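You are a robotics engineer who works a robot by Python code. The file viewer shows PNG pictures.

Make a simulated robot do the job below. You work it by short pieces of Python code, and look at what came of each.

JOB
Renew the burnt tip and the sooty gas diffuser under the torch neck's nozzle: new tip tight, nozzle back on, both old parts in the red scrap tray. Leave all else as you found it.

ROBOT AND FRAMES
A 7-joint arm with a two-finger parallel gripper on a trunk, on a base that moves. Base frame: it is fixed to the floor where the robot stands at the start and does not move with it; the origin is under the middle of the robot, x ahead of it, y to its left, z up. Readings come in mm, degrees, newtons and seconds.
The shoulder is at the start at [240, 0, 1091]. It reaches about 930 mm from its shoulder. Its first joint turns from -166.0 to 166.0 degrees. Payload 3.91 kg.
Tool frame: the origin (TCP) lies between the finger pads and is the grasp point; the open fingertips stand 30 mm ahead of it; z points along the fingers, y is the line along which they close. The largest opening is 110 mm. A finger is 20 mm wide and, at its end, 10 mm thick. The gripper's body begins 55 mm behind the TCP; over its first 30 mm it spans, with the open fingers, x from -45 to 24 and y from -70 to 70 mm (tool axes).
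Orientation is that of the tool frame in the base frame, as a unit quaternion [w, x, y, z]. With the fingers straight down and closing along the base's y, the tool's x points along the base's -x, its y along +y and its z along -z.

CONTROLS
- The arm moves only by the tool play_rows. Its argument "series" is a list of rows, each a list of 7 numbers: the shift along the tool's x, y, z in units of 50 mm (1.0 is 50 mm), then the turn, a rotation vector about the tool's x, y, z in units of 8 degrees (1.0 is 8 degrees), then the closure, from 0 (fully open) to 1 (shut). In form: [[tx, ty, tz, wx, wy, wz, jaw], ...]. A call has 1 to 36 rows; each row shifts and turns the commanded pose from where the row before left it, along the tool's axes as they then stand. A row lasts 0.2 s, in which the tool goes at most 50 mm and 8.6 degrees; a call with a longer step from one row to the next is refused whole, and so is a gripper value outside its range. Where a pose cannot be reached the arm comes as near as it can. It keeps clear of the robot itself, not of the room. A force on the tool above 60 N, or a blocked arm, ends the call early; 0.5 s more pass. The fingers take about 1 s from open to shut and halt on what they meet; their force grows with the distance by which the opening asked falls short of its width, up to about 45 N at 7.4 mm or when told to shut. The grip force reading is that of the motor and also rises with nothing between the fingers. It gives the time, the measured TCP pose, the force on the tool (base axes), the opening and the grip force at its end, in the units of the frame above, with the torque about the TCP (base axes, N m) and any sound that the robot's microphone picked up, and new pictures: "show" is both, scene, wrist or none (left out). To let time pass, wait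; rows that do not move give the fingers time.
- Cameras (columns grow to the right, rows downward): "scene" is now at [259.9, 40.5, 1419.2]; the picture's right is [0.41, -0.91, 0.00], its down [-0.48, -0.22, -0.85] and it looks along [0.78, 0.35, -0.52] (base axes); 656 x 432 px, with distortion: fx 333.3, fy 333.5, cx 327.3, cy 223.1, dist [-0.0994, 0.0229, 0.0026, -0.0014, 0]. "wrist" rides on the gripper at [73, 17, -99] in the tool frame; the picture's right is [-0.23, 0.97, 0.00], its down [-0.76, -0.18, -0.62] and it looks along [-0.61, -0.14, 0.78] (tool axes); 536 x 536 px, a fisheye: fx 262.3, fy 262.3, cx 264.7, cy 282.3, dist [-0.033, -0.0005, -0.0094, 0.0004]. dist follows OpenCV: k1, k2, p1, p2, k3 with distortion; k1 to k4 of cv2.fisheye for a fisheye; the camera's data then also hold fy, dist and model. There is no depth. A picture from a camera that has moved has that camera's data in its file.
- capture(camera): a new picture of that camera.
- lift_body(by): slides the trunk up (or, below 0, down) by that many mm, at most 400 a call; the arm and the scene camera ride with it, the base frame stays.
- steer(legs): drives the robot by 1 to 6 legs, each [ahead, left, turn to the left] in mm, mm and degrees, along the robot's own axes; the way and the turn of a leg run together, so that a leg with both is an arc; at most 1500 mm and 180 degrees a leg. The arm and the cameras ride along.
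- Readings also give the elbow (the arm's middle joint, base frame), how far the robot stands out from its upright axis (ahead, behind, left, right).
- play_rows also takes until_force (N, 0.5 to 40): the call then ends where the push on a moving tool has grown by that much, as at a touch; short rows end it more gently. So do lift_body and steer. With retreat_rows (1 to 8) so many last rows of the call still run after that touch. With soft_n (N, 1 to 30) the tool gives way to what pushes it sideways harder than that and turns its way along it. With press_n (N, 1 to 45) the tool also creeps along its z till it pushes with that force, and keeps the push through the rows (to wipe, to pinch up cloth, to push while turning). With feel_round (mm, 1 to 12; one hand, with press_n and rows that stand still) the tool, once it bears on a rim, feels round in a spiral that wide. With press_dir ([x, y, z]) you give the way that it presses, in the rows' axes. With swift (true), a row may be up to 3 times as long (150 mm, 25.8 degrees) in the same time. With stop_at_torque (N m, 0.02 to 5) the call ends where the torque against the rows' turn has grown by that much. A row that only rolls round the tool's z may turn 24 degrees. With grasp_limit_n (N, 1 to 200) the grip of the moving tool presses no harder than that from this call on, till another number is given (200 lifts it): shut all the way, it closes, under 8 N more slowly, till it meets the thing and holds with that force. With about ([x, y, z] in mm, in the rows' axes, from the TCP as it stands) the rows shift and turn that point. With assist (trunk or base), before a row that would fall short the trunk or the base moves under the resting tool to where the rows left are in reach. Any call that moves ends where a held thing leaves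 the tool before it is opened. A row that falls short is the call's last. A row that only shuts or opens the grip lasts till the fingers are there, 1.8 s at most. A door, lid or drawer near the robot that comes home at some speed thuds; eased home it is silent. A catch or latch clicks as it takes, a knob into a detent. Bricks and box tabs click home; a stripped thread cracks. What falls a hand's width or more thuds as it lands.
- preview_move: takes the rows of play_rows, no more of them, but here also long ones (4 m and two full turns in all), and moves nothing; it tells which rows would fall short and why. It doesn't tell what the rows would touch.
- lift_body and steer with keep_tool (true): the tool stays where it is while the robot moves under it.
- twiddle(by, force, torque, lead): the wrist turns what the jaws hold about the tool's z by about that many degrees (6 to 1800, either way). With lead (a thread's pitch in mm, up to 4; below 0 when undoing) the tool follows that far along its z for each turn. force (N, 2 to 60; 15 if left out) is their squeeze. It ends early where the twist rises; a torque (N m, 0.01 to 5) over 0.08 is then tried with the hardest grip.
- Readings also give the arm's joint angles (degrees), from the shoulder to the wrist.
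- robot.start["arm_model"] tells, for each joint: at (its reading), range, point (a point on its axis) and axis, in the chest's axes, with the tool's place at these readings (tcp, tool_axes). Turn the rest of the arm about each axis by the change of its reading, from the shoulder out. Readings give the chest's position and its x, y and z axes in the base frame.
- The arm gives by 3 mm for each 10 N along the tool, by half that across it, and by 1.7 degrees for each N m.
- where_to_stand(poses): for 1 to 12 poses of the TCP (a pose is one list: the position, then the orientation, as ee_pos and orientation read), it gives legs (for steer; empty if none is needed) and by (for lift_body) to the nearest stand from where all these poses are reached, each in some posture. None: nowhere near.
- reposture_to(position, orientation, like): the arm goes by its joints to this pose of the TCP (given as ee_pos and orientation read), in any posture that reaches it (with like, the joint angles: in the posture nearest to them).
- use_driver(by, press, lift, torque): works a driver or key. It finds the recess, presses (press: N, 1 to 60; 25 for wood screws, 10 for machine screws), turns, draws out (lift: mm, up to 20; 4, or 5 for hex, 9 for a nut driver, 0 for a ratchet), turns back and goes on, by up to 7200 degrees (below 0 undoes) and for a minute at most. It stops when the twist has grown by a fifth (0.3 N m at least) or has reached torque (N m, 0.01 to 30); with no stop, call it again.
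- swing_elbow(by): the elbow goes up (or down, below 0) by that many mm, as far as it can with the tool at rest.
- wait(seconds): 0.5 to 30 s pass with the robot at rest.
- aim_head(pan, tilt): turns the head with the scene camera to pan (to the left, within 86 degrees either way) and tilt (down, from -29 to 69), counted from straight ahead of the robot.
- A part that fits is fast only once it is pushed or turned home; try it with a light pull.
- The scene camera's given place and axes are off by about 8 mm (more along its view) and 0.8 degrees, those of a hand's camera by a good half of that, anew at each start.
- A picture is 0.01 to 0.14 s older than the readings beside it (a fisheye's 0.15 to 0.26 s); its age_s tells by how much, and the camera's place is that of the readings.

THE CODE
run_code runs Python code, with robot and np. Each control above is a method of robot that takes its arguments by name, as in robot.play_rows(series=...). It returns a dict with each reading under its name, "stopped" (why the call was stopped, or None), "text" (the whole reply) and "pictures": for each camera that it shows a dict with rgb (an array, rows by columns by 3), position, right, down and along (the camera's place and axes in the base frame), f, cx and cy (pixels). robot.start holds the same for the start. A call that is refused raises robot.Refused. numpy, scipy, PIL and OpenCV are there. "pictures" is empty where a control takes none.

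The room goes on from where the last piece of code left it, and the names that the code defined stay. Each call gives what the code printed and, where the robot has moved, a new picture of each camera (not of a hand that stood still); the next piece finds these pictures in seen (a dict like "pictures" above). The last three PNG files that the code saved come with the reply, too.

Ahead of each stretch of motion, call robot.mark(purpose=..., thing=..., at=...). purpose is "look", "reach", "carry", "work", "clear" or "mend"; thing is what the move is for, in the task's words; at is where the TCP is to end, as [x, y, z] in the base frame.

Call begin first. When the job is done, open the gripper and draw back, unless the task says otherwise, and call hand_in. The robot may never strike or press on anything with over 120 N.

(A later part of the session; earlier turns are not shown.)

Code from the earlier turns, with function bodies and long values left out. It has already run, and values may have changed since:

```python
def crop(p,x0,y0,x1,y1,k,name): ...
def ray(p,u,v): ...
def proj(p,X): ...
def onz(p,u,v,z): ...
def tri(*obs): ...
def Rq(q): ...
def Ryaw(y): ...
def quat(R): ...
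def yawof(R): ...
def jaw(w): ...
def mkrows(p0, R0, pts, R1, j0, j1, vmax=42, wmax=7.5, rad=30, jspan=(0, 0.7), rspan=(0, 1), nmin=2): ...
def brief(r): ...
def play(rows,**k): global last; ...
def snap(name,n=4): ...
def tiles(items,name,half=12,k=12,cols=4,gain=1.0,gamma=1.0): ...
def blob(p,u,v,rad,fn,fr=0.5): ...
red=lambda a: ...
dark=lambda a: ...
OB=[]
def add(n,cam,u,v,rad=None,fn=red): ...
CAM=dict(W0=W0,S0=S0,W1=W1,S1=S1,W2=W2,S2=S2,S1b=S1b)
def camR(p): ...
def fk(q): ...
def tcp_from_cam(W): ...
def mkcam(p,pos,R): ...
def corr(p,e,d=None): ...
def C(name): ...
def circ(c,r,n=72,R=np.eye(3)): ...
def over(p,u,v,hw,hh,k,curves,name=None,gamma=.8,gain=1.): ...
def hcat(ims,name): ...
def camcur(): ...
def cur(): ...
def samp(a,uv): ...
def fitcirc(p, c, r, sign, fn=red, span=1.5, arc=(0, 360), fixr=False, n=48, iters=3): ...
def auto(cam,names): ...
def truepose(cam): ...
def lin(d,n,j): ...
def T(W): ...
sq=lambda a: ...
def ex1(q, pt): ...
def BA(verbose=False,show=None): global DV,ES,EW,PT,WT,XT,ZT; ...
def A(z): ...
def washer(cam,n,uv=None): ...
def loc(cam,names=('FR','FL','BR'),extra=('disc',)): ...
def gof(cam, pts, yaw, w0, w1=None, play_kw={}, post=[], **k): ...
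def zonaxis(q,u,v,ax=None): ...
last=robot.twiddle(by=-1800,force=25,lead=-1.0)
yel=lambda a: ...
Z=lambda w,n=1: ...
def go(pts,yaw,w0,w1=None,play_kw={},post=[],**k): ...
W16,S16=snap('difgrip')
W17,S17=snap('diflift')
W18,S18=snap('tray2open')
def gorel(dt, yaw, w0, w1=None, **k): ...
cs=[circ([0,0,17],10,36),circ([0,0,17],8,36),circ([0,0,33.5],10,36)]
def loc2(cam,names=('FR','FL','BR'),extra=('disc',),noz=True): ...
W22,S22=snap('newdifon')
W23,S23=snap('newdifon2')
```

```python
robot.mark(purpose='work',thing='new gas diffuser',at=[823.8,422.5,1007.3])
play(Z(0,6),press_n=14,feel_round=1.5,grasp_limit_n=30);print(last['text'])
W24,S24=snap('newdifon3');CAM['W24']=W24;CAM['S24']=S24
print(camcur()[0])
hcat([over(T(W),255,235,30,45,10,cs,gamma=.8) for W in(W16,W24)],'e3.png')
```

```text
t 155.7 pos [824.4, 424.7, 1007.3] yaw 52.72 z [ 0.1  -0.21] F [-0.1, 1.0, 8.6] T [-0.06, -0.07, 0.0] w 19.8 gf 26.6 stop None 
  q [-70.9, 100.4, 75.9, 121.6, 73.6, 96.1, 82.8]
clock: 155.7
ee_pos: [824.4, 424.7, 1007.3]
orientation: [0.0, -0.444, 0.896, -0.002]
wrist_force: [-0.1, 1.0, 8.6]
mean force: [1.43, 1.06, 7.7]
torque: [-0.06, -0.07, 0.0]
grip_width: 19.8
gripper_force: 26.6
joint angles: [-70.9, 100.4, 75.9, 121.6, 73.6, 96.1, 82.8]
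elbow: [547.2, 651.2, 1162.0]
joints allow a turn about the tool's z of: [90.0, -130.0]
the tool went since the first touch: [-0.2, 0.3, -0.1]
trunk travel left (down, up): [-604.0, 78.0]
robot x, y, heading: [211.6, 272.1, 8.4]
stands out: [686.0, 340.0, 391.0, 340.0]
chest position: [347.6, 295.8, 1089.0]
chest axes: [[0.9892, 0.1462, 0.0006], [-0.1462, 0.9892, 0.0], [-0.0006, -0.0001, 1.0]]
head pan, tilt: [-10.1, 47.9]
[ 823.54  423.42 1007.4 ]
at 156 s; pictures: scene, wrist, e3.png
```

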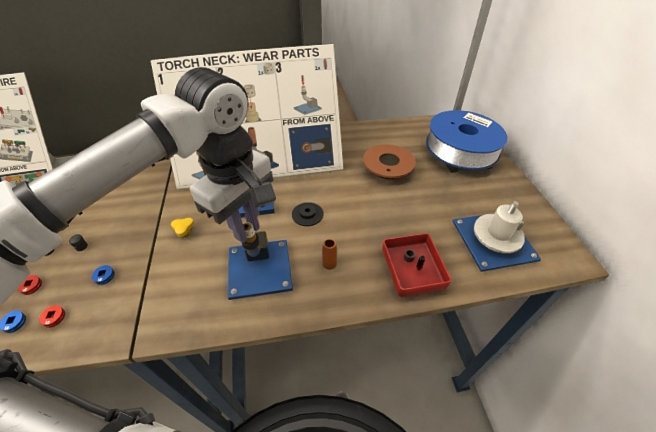

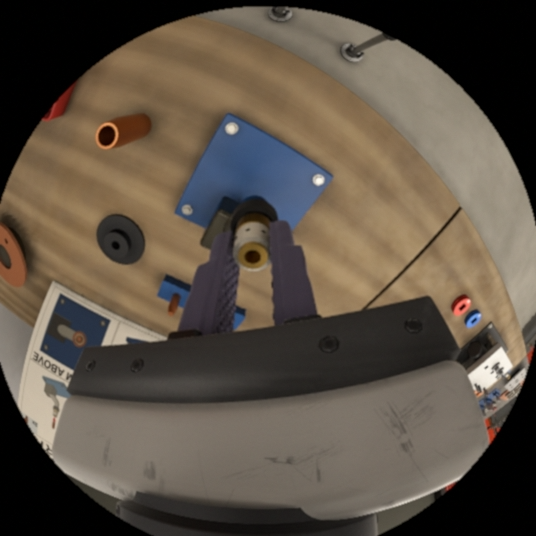

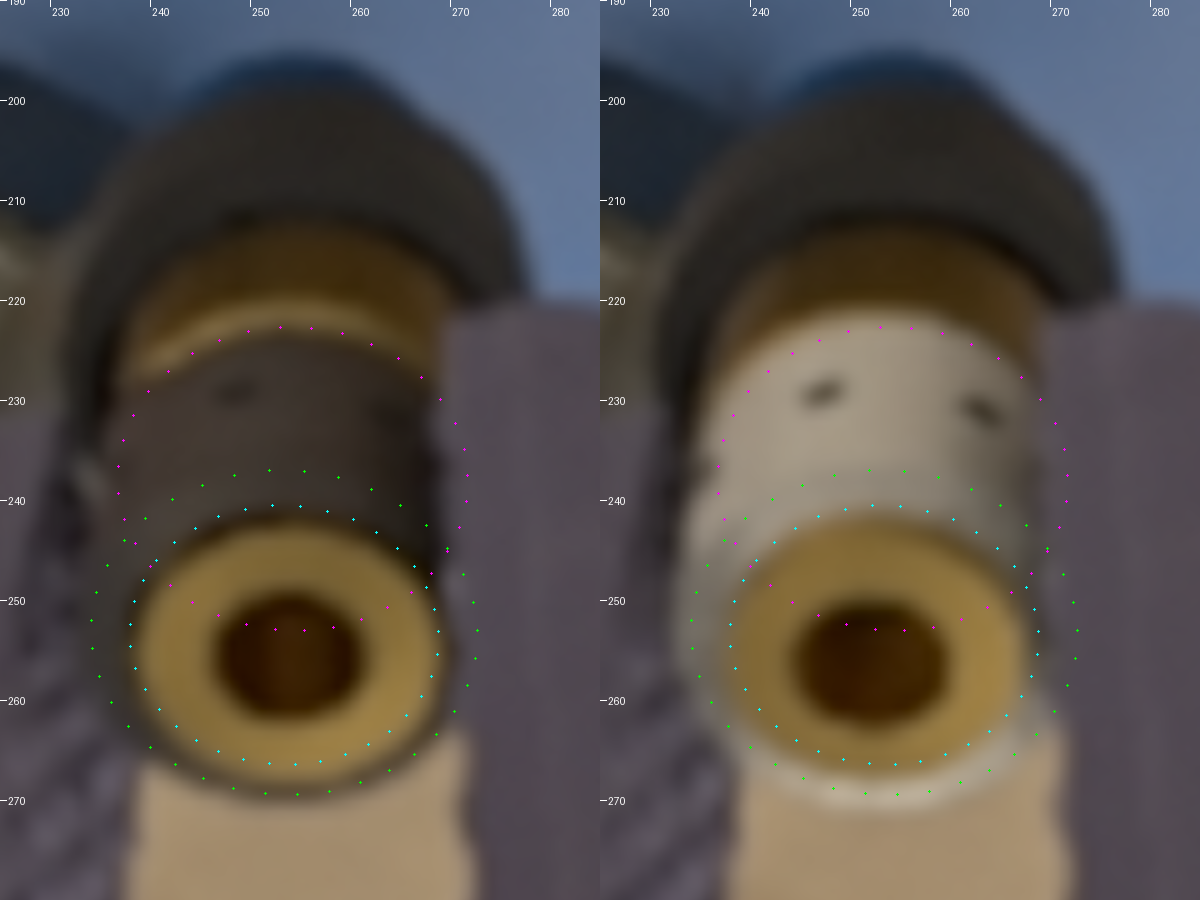

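```python
robot.mark(purpose='clear',thing='new gas diffuser',at=[824,423,1008])
play([[0,0,-2.6/50,0,0,0,jaw(30)]]+Z(30,1))
it=[]
for c_ in('W10','W11','W12','W16','W24','W18','S18','W21'):
    q=C(c_);u,v=proj(q,PT['new'])[0];it.append((c_,q,u,v))
print(PT['new']);tiles(it,'f1.png',half=14,k=12)
```

```text
t 156.4 pos [825.6, 423.6, 1007.0] yaw 53.39 z [ 0.   -0.26] F [-0.5, -0.7, 0.0] T [-0.05, -0.03, 0.01] w 29.7 gf 0.1 stop None 
  q [-70.8, 100.5, 76.0, 121.5, 73.5, 96.1, 82.2]
[1004.78  432.16  891.12]
at 156 s; pictures: scene, wrist, f1.png
```

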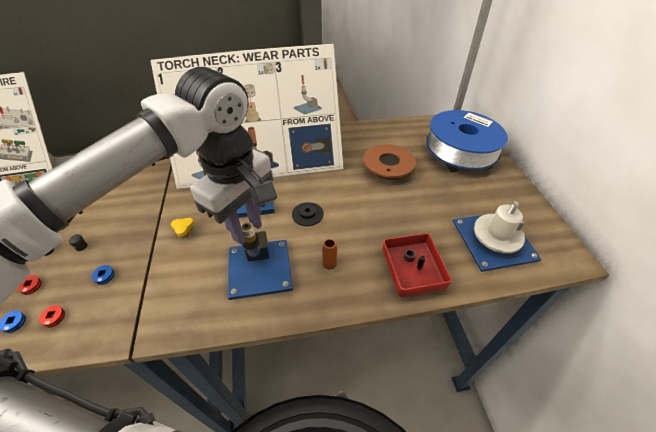

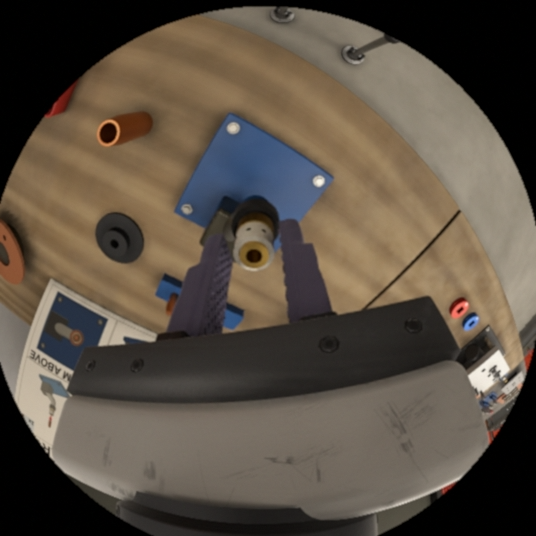

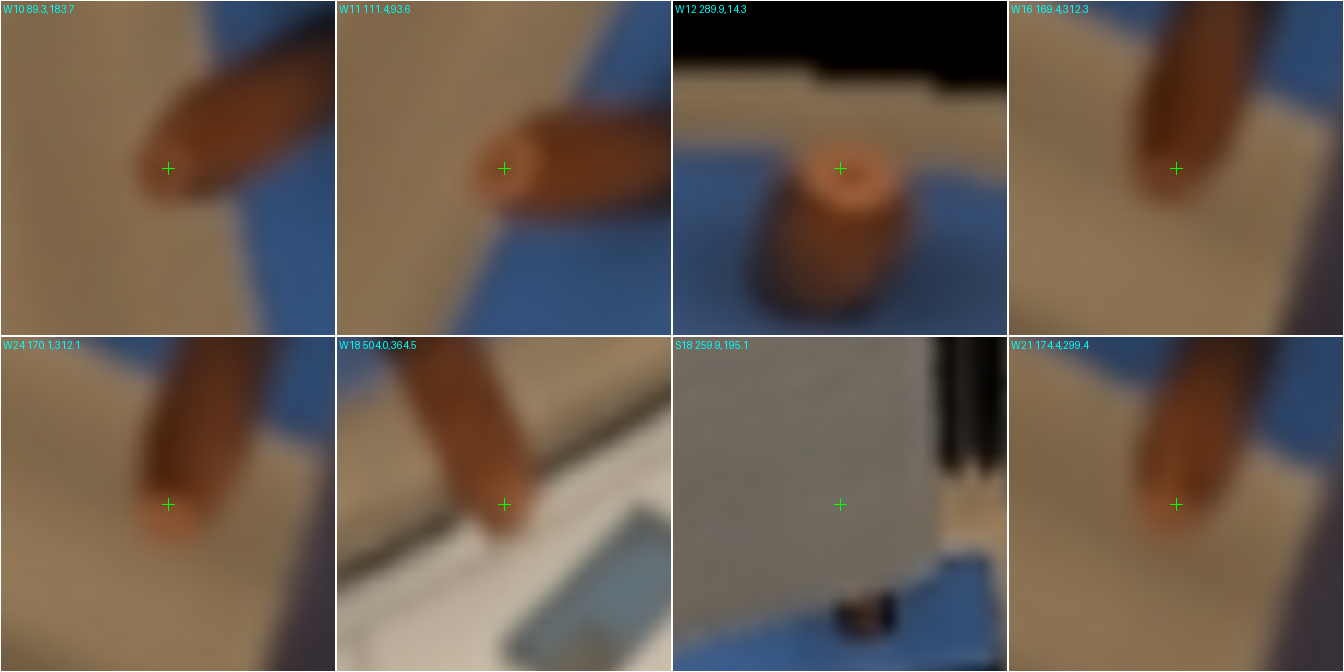

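```python
add('new','W12',290.8,14.9);add('new','W16',169.0,312.9);add('new','W18',504.5,364.6);add('new','W21',173.8,299.8)
q=C('W18');c,rr,e,n=fitcirc(q,PT['noz2'],8.5,1,fn=sq,span=2.5);print(c,rr,e);add('noz2','W18',*proj(q,c)[0])
loc2('W24')
BA(show=['new','hole']);NT=PT['new']
robot.mark(purpose='reach',thing='new tip',at=[float(NT[0]),float(NT[1]),925])
p0,_=cur()
go([[p0[0],p0[1],1060],[NT[0],NT[1],1040],[NT[0],NT[1],925]],53,30,rad=[25,70],vmax=38,post=Z(30,2))
W25,S25=snap('newtiphover');CAM['W25']=W25;CAM['S25']=S25
q=C('W25')
cs=[circ(NT,3,18),circ(NT-[0,0,8],5,24),circ(NT-[0,0,32],5,24)]
hcat([over(q,255,230,25,32,14,cs,gamma=.8),over(q,255,230,25,32,14,[],gamma=.8),over(C('S25'),249,235,16,22,20,[],gamma=.9)],'f2.png')
```

```text
[847.07 285.03 912.5 ] 7.9667115451138395 0.4994569168781069
FR [-0.18 -0.38  0.  ] 5.83 0.09 36
FL [-0.92 -0.08  0.  ] 5.80 0.08 36
BR [0.06 0.36 0.  ] 5.88 0.17 36
EW [ 4.63  0.24  2.05 -0.35  0.51 -0.  ] [0.21 0.65 0.85 0.07 0.08 0.07] cam in tool [ 70.57  21.15 -97.55]
new [1003.16  431.68  893.52] [0.59 0.42 1.21]
hole [993.07 500.28 863.68] [0.78 0.6  1.51]
t 159.1 pos [1002.8, 433.7, 922.8] yaw 52.72 z [0.1  0.31] F [0.0, 0.3, -0.8] T [0.0, -0.02, 0.01] w 29.7 gf 0.0 stop None 
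  q [-47.9, 95.1, 89.6, 87.4, 85.1, 90.6, 96.0]
  n 13 cam-tcp [1002.54  431.96  922.87] yaw 52.76 [0.19 0.22] err [-0.62  0.28 -2.13]
at 159 s; pictures: scene, wrist
```

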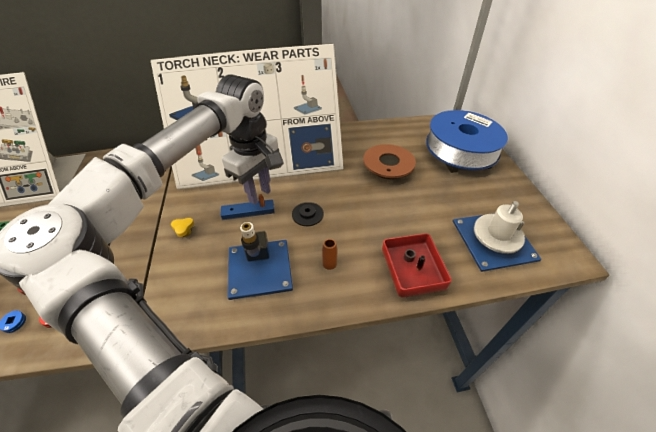

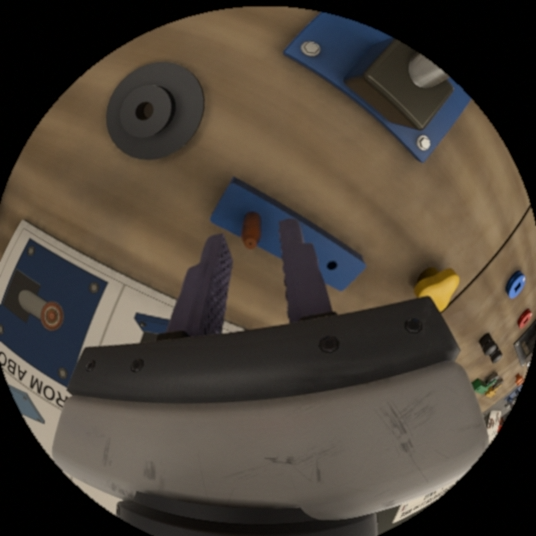

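```python
OB[:]=[o for o in OB if o[:2]!=('noz2','W18')]
loc('W25',('BR','BL'),extra=('hole',))
q=C('W25');c,rr,e,n=fitcirc(q,onz(q,251,243.5,NT[2]),3.4,-1,span=1.2);print(c,rr,e,n,proj(q,c))
add('new','W25',*proj(q,c)[0]);BA(show=['new','hole']);NT=PT['new'];print(DV['W25'])
q=C('W25');p,R=truepose('W25');print(p,R.T@(NT-p))
cs=[circ(NT,3.4,18),circ(NT-[0,0,8],5.2,24),circ(NT-[0,0,32],5.2,24)]
hcat([over(q,253,230,22,30,14,cs,gamma=.8),over(q,253,230,22,30,14,[],gamma=.8),over(C('W10'),98,178,18,18,14,cs,gamma=.8)],'f3.png')
over(C('S25'),249,235,16,22,20,[],'f4.png',gamma=.9)
```

```text
BR [ 1.53 -0.77  0.  ] 5.50 0.18 36
BL [0.2  0.63 0.  ] 4.14 1.04 32
[1004.07  430.81  893.52] 3.051268199228847 0.17761760156458475 48 [[250.71 242.47]]
EW [ 4.9   0.25  2.11 -0.33  0.4   0.05] [0.2  0.65 0.85 0.07 0.07 0.07] cam in tool [ 70.47  21.41 -97.51]
new [1003.54  431.25  893.3 ] [0.54 0.39 1.21]
hole [994.62 500.56 861.96] [0.61 0.53 1.34]
[-0.66  0.31 -0.05 -0.01 -0.    0.06]
[1001.84  432.32  922.82] [-0.03 -1.98 29.53]
at 159 s; pictures: f3.png, f4.png
```

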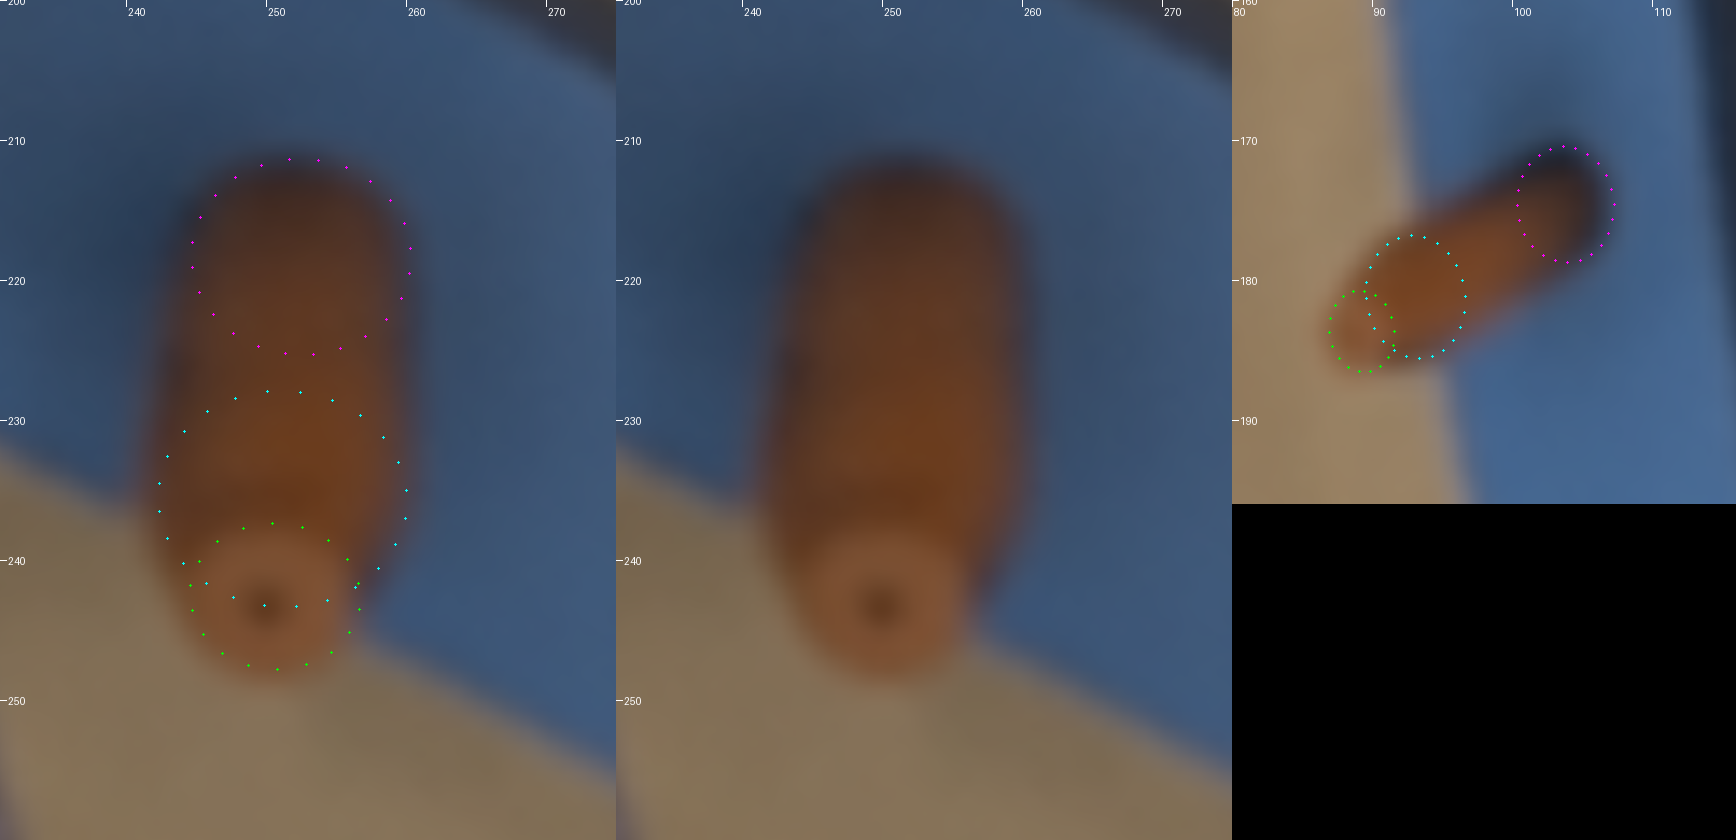

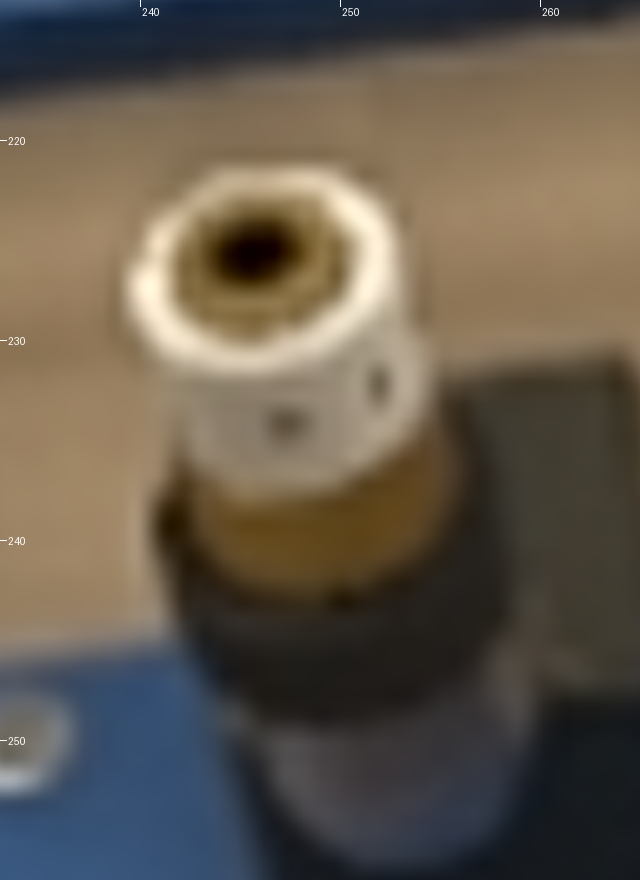

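```python
OB[:]=[o for o in OB if o[:2]!=('BL','W25')]
add('new','W25',250.0,243.3);BA(show=['new','hole']);NT=PT['new']
p,R=truepose('W25');print(p,R.T@(NT-p))
robot.mark(purpose='reach',thing='new tip',at=[float(NT[0]),float(NT[1]),896.5])
gof('W25',[[NT[0],NT[1],896.5]],53,22,vmax=12,post=Z(22,1)+Z(0,3))
W26,S26=snap('newtipgrip');CAM['W26']=W26
q=T(W26)
cs=[circ([0,0,3.2],3.4,18),circ([0,0,11],5.4,24),circ([0,0,35],5.4,24)]
hcat([over(q,253,250,22,32,14,cs,gamma=.7),over(q,253,250,22,32,14,[],gamma=.7)],'f5.png')
```

```text
EW [ 4.86  0.29  2.11 -0.32  0.41  0.07] [0.2  0.65 0.85 0.07 0.07 0.07] cam in tool [ 70.45  21.36 -97.53]
new [1003.92  431.33  893.  ] [0.55 0.39 1.21]
hole [994.33 500.4  862.25] [0.6  0.52 1.32]
[1001.58  432.32  922.85] [-0.47 -2.48 29.85]
t 161.6 pos [1004.3, 432.2, 897.3] yaw 52.98 z [-0.31 -0.41] F [0.0, 0.1, 0.0] T [-0.03, 0.02, -0.03] w 10.4 gf 27.7 stop None 
  q [-47.5, 93.0, 91.4, 86.8, 86.4, 88.8, 96.1]
  n 8 cam-tcp [1004.38  430.8   897.39] yaw 52.97 [-0.32 -0.34] err [ 0.46 -0.52  0.89]
at 162 s; pictures: scene, wrist, f5.png
```

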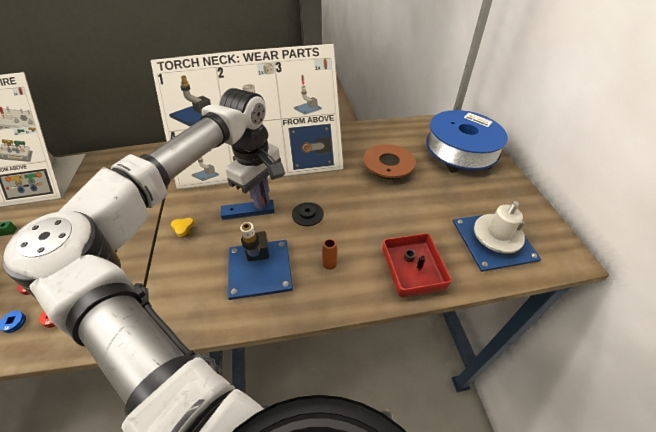

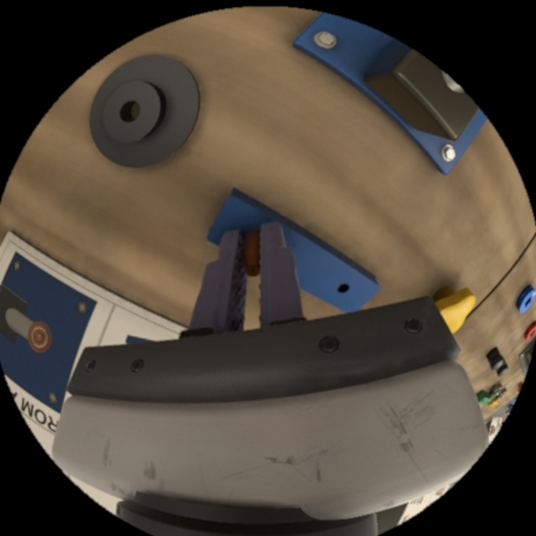

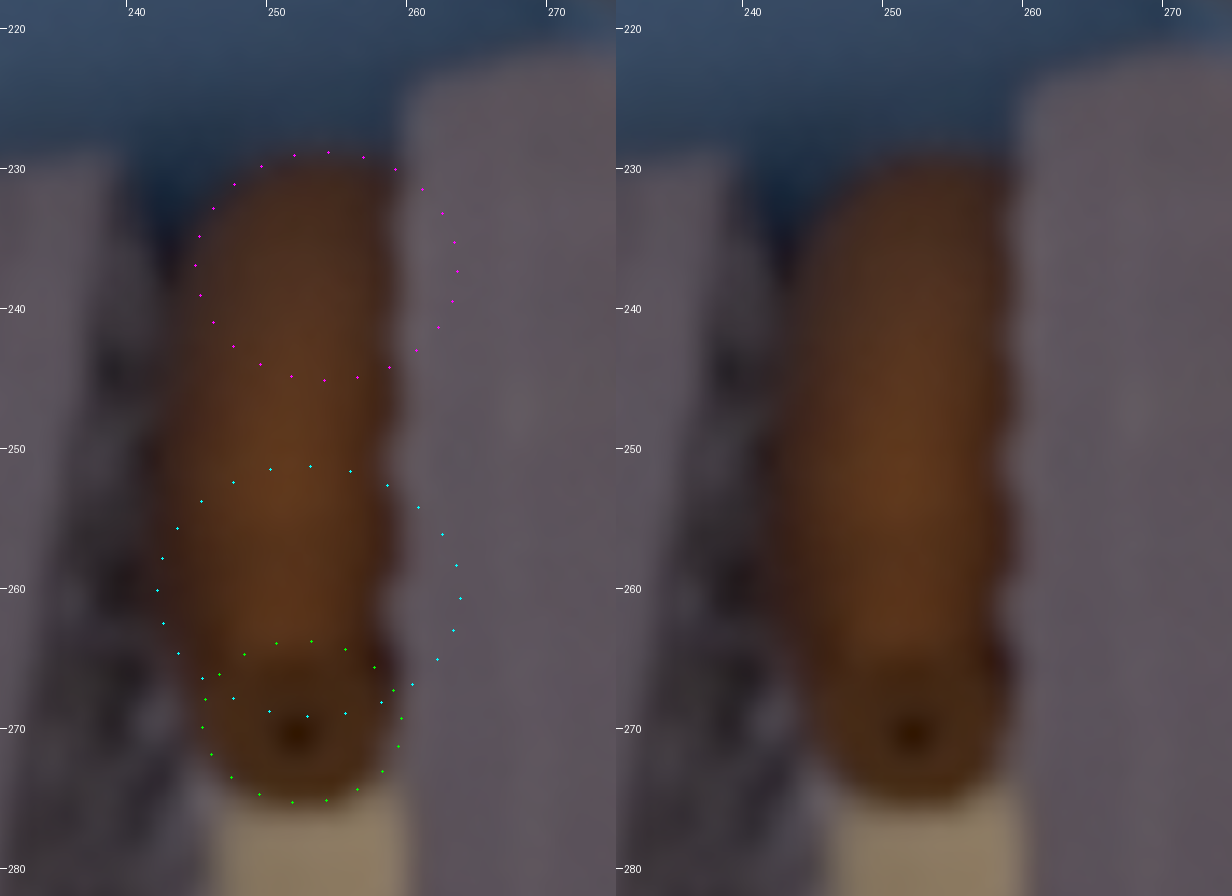

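```python
loc('W26',('BR',),extra=('hole',));add('new','W26',252.1,270.3)
BA(show=['new']);p,R=truepose('W26');TIPT=R.T@(PT['new']-p);TIPB=R.T@(PT['new']-[0,0,43]-p);print(p,TIPT,TIPB)
AX=np.array([823.7,422.6])
robot.mark(purpose='carry',thing='new tip',at=[823.7,422.6,1044])
gof('W26',[[p[0],p[1],1075],A(1095),A(1044)],53,0,rad=[90,35],vmax=36,post=Z(0,2))
W27,S27=snap('tipover');CAM['W27']=W27;CAM['S27']=S27
loc2('W27');BA(show=['noz'])
for c_ in('W15','W16','W24'): print(c_,fitcirc(C(c_),A(992),4,1,span=2))
p,R=truepose('W27');print(p,np.degrees(R[:2,2]),p+R@TIPB,p+R@[0,0,46])
q=T(W27)
hcat([over(q,253,240,24,40,11,cs,gamma=.7),over(C('W27'),253,240,24,40,11,[circ(A(992),4,24),circ(A(992),7.7,36)],gamma=.7),over(C('S27'),246,220,18,28,16,[circ(p+R@[0,0,46],3.5,18),circ(p+R@[0,0,35],5.4,18),circ(A(992),4,18)],gamma=.8)],'f6.png')
```

```text
BR [-0.03 -0.28  0.  ] 5.55 0.60 36
EW [ 4.94  0.22  2.09 -0.34  0.38  0.09] [0.19 0.64 0.85 0.07 0.07 0.07] cam in tool [ 70.49  21.45 -97.51]
new [1004.27  431.23  892.94] [0.5  0.36 1.19]
[1003.88  431.05  896.39] [-0.41 -0.21  3.45] [-0.76 -0.25 46.45]
t 164.7 pos [825.3, 423.5, 1044.8] yaw 53.08 z [-0.2   0.15] F [0.0, 0.0, -0.7] T [0.03, -0.02, -0.03] w 10.4 gf 28.0 stop None 
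  q [-70.5, 103.1, 71.7, 119.1, 69.4, 99.1, 82.9]
  n 15 cam-tcp [ 824.24  423.73 1044.29] yaw 53.03 [-0.09  0.1 ] err [0.54 1.13 0.29]
FR [0.46 1.34 0.  ] 5.79 0.11 36
FL [0.61 1.09 0.  ] 5.73 0.08 36
BR [0.28 1.42 0.  ] 5.70 0.13 36
EW [ 4.96  0.25  2.08 -0.33  0.37  0.09] [0.19 0.64 0.85 0.07 0.07 0.07] cam in tool [ 70.47  21.46 -97.53]
noz [ 823.82  422.64 1026.77] [0.41 0.39 1.16]
W15 (array([823.88, 422.58, 992.  ]), np.float64(4.001020045326854), 0.058643805391037605, 48)
W16 (array([824.24, 422.83, 992.  ]), np.float64(3.984591584950825), 0.06540120169665328, 48)
W24 (array([824.56, 423.08, 992.  ]), np.float64(4.007875724499847), 0.07313957863253535, 48)
[ 823.85  422.75 1044.84] [-0.11  0.01] [824.42 423.2  998.38] [823.76 422.75 998.84]
at 165 s; pictures: scene, wrist, f6.png
```

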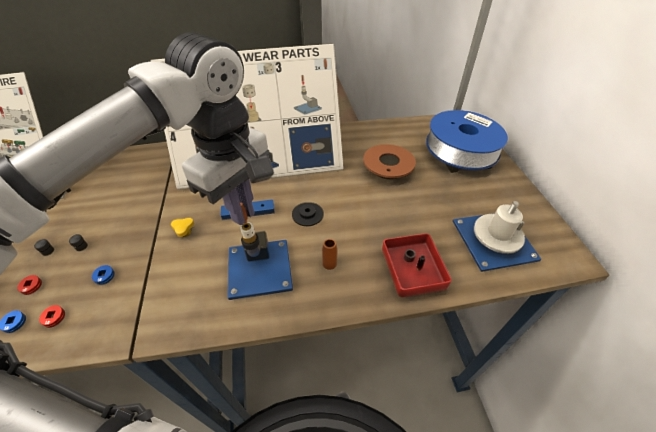

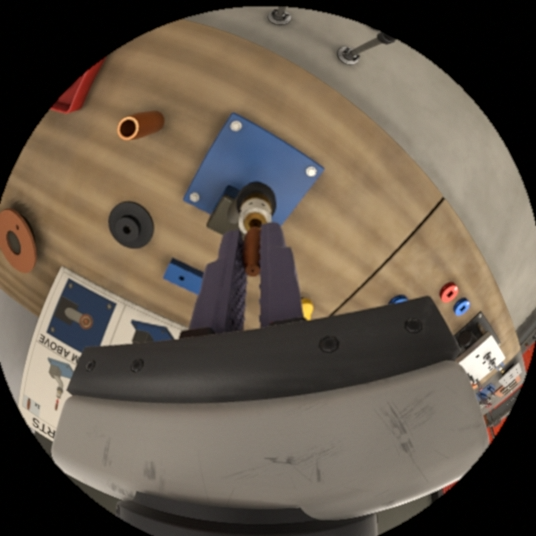

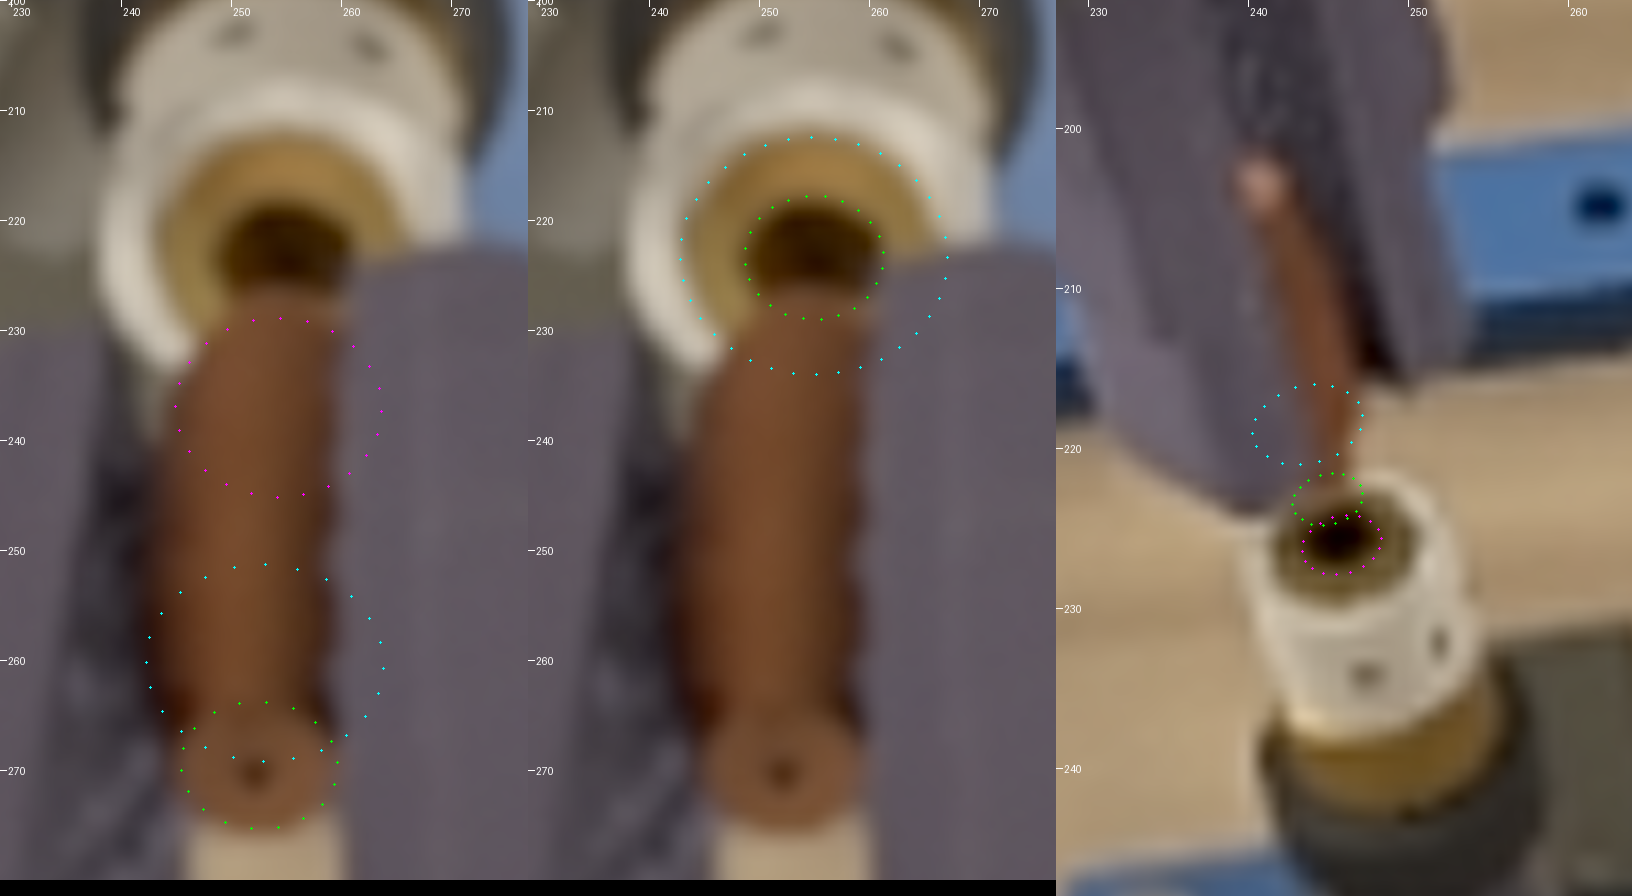

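```python
robot.mark(purpose='carry',thing='new tip',at=[823.6,422.5,1031.5])
play(lin([-.35,-.35,-4],1,1)+lin([0,0,-15],8,1),until_force=3)
W28,S28=snap('tipin');CAM['W28']=W28;CAM['S28']=S28
loc2('W28');BA(show=['noz'])
p,R=truepose('W28');print(p,np.degrees(R[:2,2]),p+R@TIPB,p+R@TIPT)
hcat([over(T(W28),253,240,24,40,11,cs,gamma=.7),over(C('W28'),253,240,24,40,11,[circ(A(992),4,24),circ(A(992),7.7,36)],gamma=.7),over(C('S28'),246,220,18,28,16,[],gamma=.8)],'f7.png')
```

```text
t 166.6 pos [823.7, 422.6, 1032.3] yaw 53.08 z [-0.1  0.2] F [0.4, 3.8, 0.6] T [-0.03, 0.02, 0.0] w 10.4 gf 28.0 stop stopped in row 7: the force on the tool changed by as much as was asked; the commanded pose now lies on the row's line, as far along as the tool got 
  q [-70.5, 102.3, 73.0, 120.1, 70.7, 98.3, 82.4]
FR [ 0.78 -0.73  0.  ] 5.82 0.12 36
FL [ 0.99 -0.34  0.  ] 5.76 0.08 36
BR [ 1.34 -0.84  0.  ] 5.78 0.11 36
EW [ 4.93  0.26  2.09 -0.33  0.38  0.1 ] [0.19 0.64 0.85 0.07 0.06 0.07] cam in tool [ 70.47  21.43 -97.53]
noz [ 823.85  422.6  1026.82] [0.41 0.39 1.16]
[ 823.53  421.78 1033.33] [-0.19  0.25] [824.04 422.43 986.88] [ 823.94  421.99 1029.88]
at 167 s; pictures: scene, wrist, f7.png
```

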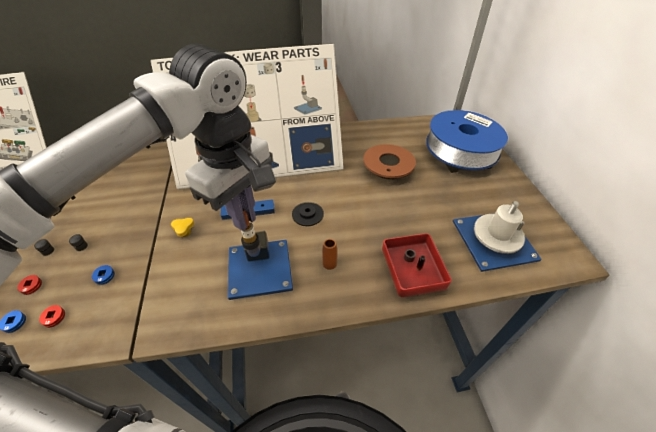

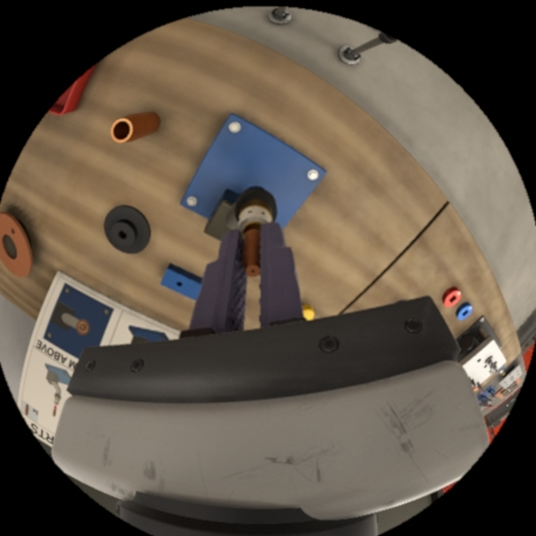

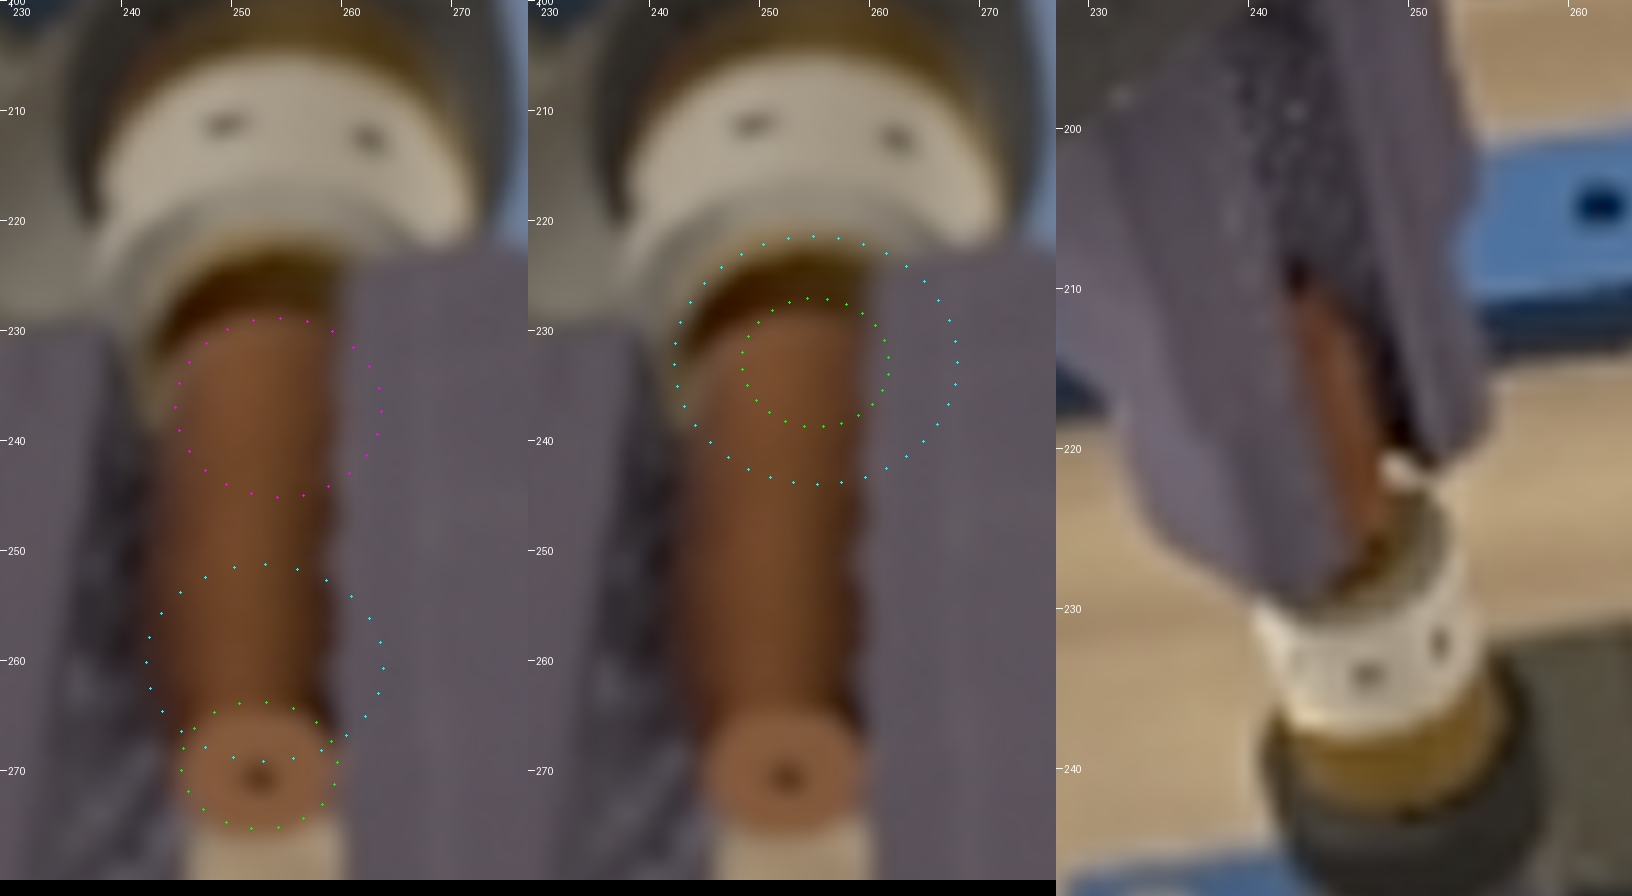

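```python
robot.mark(purpose='work',thing='new tip',at=[823.8,422.6,1027.5])
play(lin([0.1,.65,-.8],1,1)+Z(0,1),grasp_limit_n=200)
last=robot.twiddle(by=1800,force=25,torque=0.3,lead=1.25);print(last['text'])
last=robot.wait(seconds=0.5)
W29,S29=snap('tw4');CAM['W29']=W29;CAM['S29']=S29
p,R=camcur();print(p,yawof(R))
hcat([over(T(W29),253,240,24,40,11,cs,gamma=.7),over(C('W29'),253,240,24,40,11,[],gamma=.7),over(C('S29'),246,220,18,28,16,[],gamma=.8)],'f8.png')
```

```text
t 167.1 pos [823.7, 422.6, 1032.3] yaw 53.08 z [-0.1  0.2] F [-0.1, 3.8, 0.8] T [0.05, -0.04, 0.01] w 10.4 gf 28.3 stop None 
  q [-70.5, 102.3, 73.0, 120.1, 70.7, 98.3, 82.4]
clock: 226.2
ee_pos: [825.0, 421.7, 1026.4]
orientation: [0.008, 0.158, 0.987, -0.002]
wrist_force: [-0.2, -0.9, -0.2]
mean force: [-0.49, -0.67, -0.24]
torque: [-0.01, 0.01, 0.0]
grip_width: 18.5
gripper_force: 0.1
joint angles: [-67.1, 90.3, 67.0, 121.0, 77.7, 108.5, 150.5]
elbow: [567.4, 650.9, 1106.9]
trunk travel left (down, up): [-604.0, 78.0]
robot x, y, heading: [211.7, 272.1, 8.4]
stands out: [678.0, 340.0, 391.0, 340.0]
chest position: [348.1, 296.0, 1088.9]
chest axes: [[0.9892, 0.1462, 0.0], [-0.1462, 0.9892, 0.0], [0.0, 0.0, 1.0]]
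head pan, tilt: [-10.1, 47.9]
fingers rolled: 1090.0
strokes: 12
[ 824.55  421.87 1026.64] -18.121898809098568
at 227 s; pictures: scene, wrist, f8.png
```

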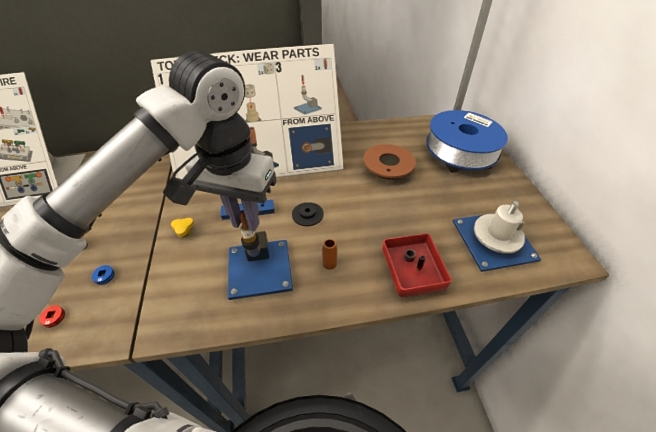

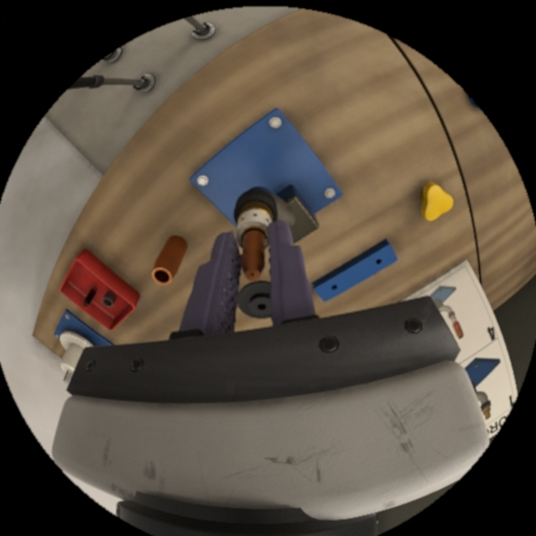

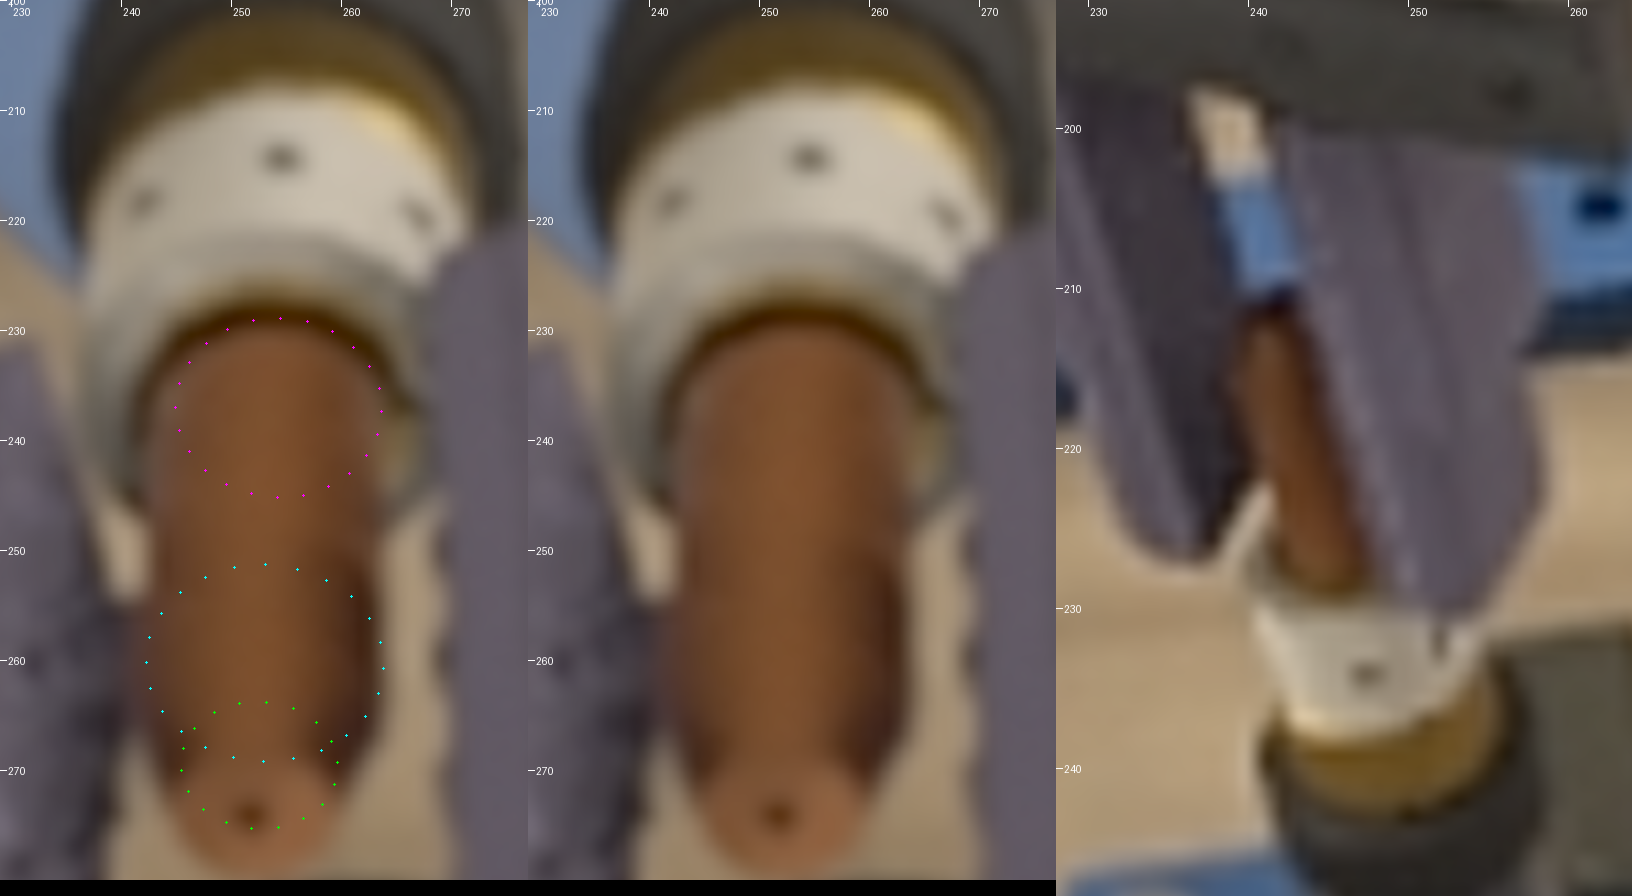

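```python
loc2('W29',('FR','FL','BL'),extra=('hole',));BA(show=['noz'])
AX=np.array([823.85,422.6])
p,R=truepose('W29');print(p,np.degrees(R[:2,2]),R.T@(A(1007)-p))
print('new top',zonaxis(C('W29'),251.8,274.1),zonaxis(C('W28'),252.5,270.7))
for c,u,v in(('W8',254.5,251.6),('W9',252.4,272),('W10',252.6,274)):print(c,zonaxis(C(c),u,v))
```

```text
FR [ 1.03 -1.36  0.  ] 5.86 0.12 36
FL [ 1.08 -1.03  0.  ] 5.79 0.08 36
BL [ 1.07 -0.74  0.  ] 5.87 0.10 36
EW [ 4.93  0.34  1.97 -0.3   0.37  0.1 ] [0.19 0.64 0.84 0.07 0.06 0.06] cam in tool [ 70.48  21.43 -97.68]
noz [ 823.85  422.52 1026.99] [0.4  0.38 1.16]
[ 823.97  422.44 1026.11] [ 0.74 -0.39] [ 0.44  0.16 19.1 ]
new top (np.float64(1026.6998584251119), array([-0.19, -0.28])) (np.float64(1030.0434384283212), array([ 0.32, -0.43]))
W8 (np.float64(1024.5120137871968), array([ 0.14, -0.2 ]))
W9 (np.float64(1025.7362055434678), array([ 0.21, -0.28]))
W10 (np.float64(1026.2020002577913), array([0.07, 0.01]))
at 227 s; pictures: none, as the robot has not moved
```

```python
robot.mark(purpose='work',thing='new tip',at=[823.8,422.6,1026])
gof('W29',[A(1027.2)],-18.1,18.5,vmax=10,nmin=1)
last=robot.twiddle(by=720,force=25,torque=0.3,lead=1.25);print(last['text'])
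last=robot.wait(seconds=0.5)
W30,S30=snap('tw5');CAM['W30']=W30;CAM['S30']=S30
p,R=camcur();print(p,yawof(R))
hcat([over(T(W30),253,240,24,44,11,cs,gamma=.7),over(C('W30'),253,240,24,44,11,[],gamma=.7),over(C('S30'),246,220,18,28,16,[],gamma=.8)],'f9.png')
```

```text
t 227.3 pos [823.7, 423.3, 1027.4] yaw -18.30 z [ 0.11 -0.02] F [0.1, 0.3, -0.1] T [0.0, -0.02, 0.0] w 18.5 gf 0.0 stop None 
  q [-67.6, 92.8, 68.4, 120.6, 76.2, 106.9, 151.0]
  n 1 cam-tcp [ 822.65  421.97 1027.91] yaw -18.29 [ 0.07 -0.05] err [-1.2  -0.63  0.71]
clock: 255.0
ee_pos: [823.0, 423.7, 1026.9]
orientation: [0.002, -0.163, 0.987, 0.001]
wrist_force: [0.3, -0.2, -0.1]
mean force: [0.27, 0.34, -0.15]
torque: [0.0, 0.02, 0.04]
grip_width: 18.3
gripper_force: 0.1
joint angles: [-68.4, 94.5, 69.6, 121.0, 75.4, 104.8, 114.3]
elbow: [561.5, 652.1, 1129.6]
trunk travel left (down, up): [-604.0, 79.0]
robot x, y, heading: [211.7, 272.1, 8.4]
stands out: [678.0, 340.0, 389.0, 340.0]
chest position: [348.1, 295.9, 1088.7]
chest axes: [[0.9893, 0.1462, 0.0], [-0.1462, 0.9893, 0.0], [0.0, 0.0, 1.0]]
head pan, tilt: [-10.1, 47.9]
fingers rolled: 322.0
strokes: 6
stopped: the twist at the wrist rose to the torque asked for
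[ 822.81  421.87 1024.42] 18.848554868006694
at 256 s; pictures: scene, wrist, f9.png
```

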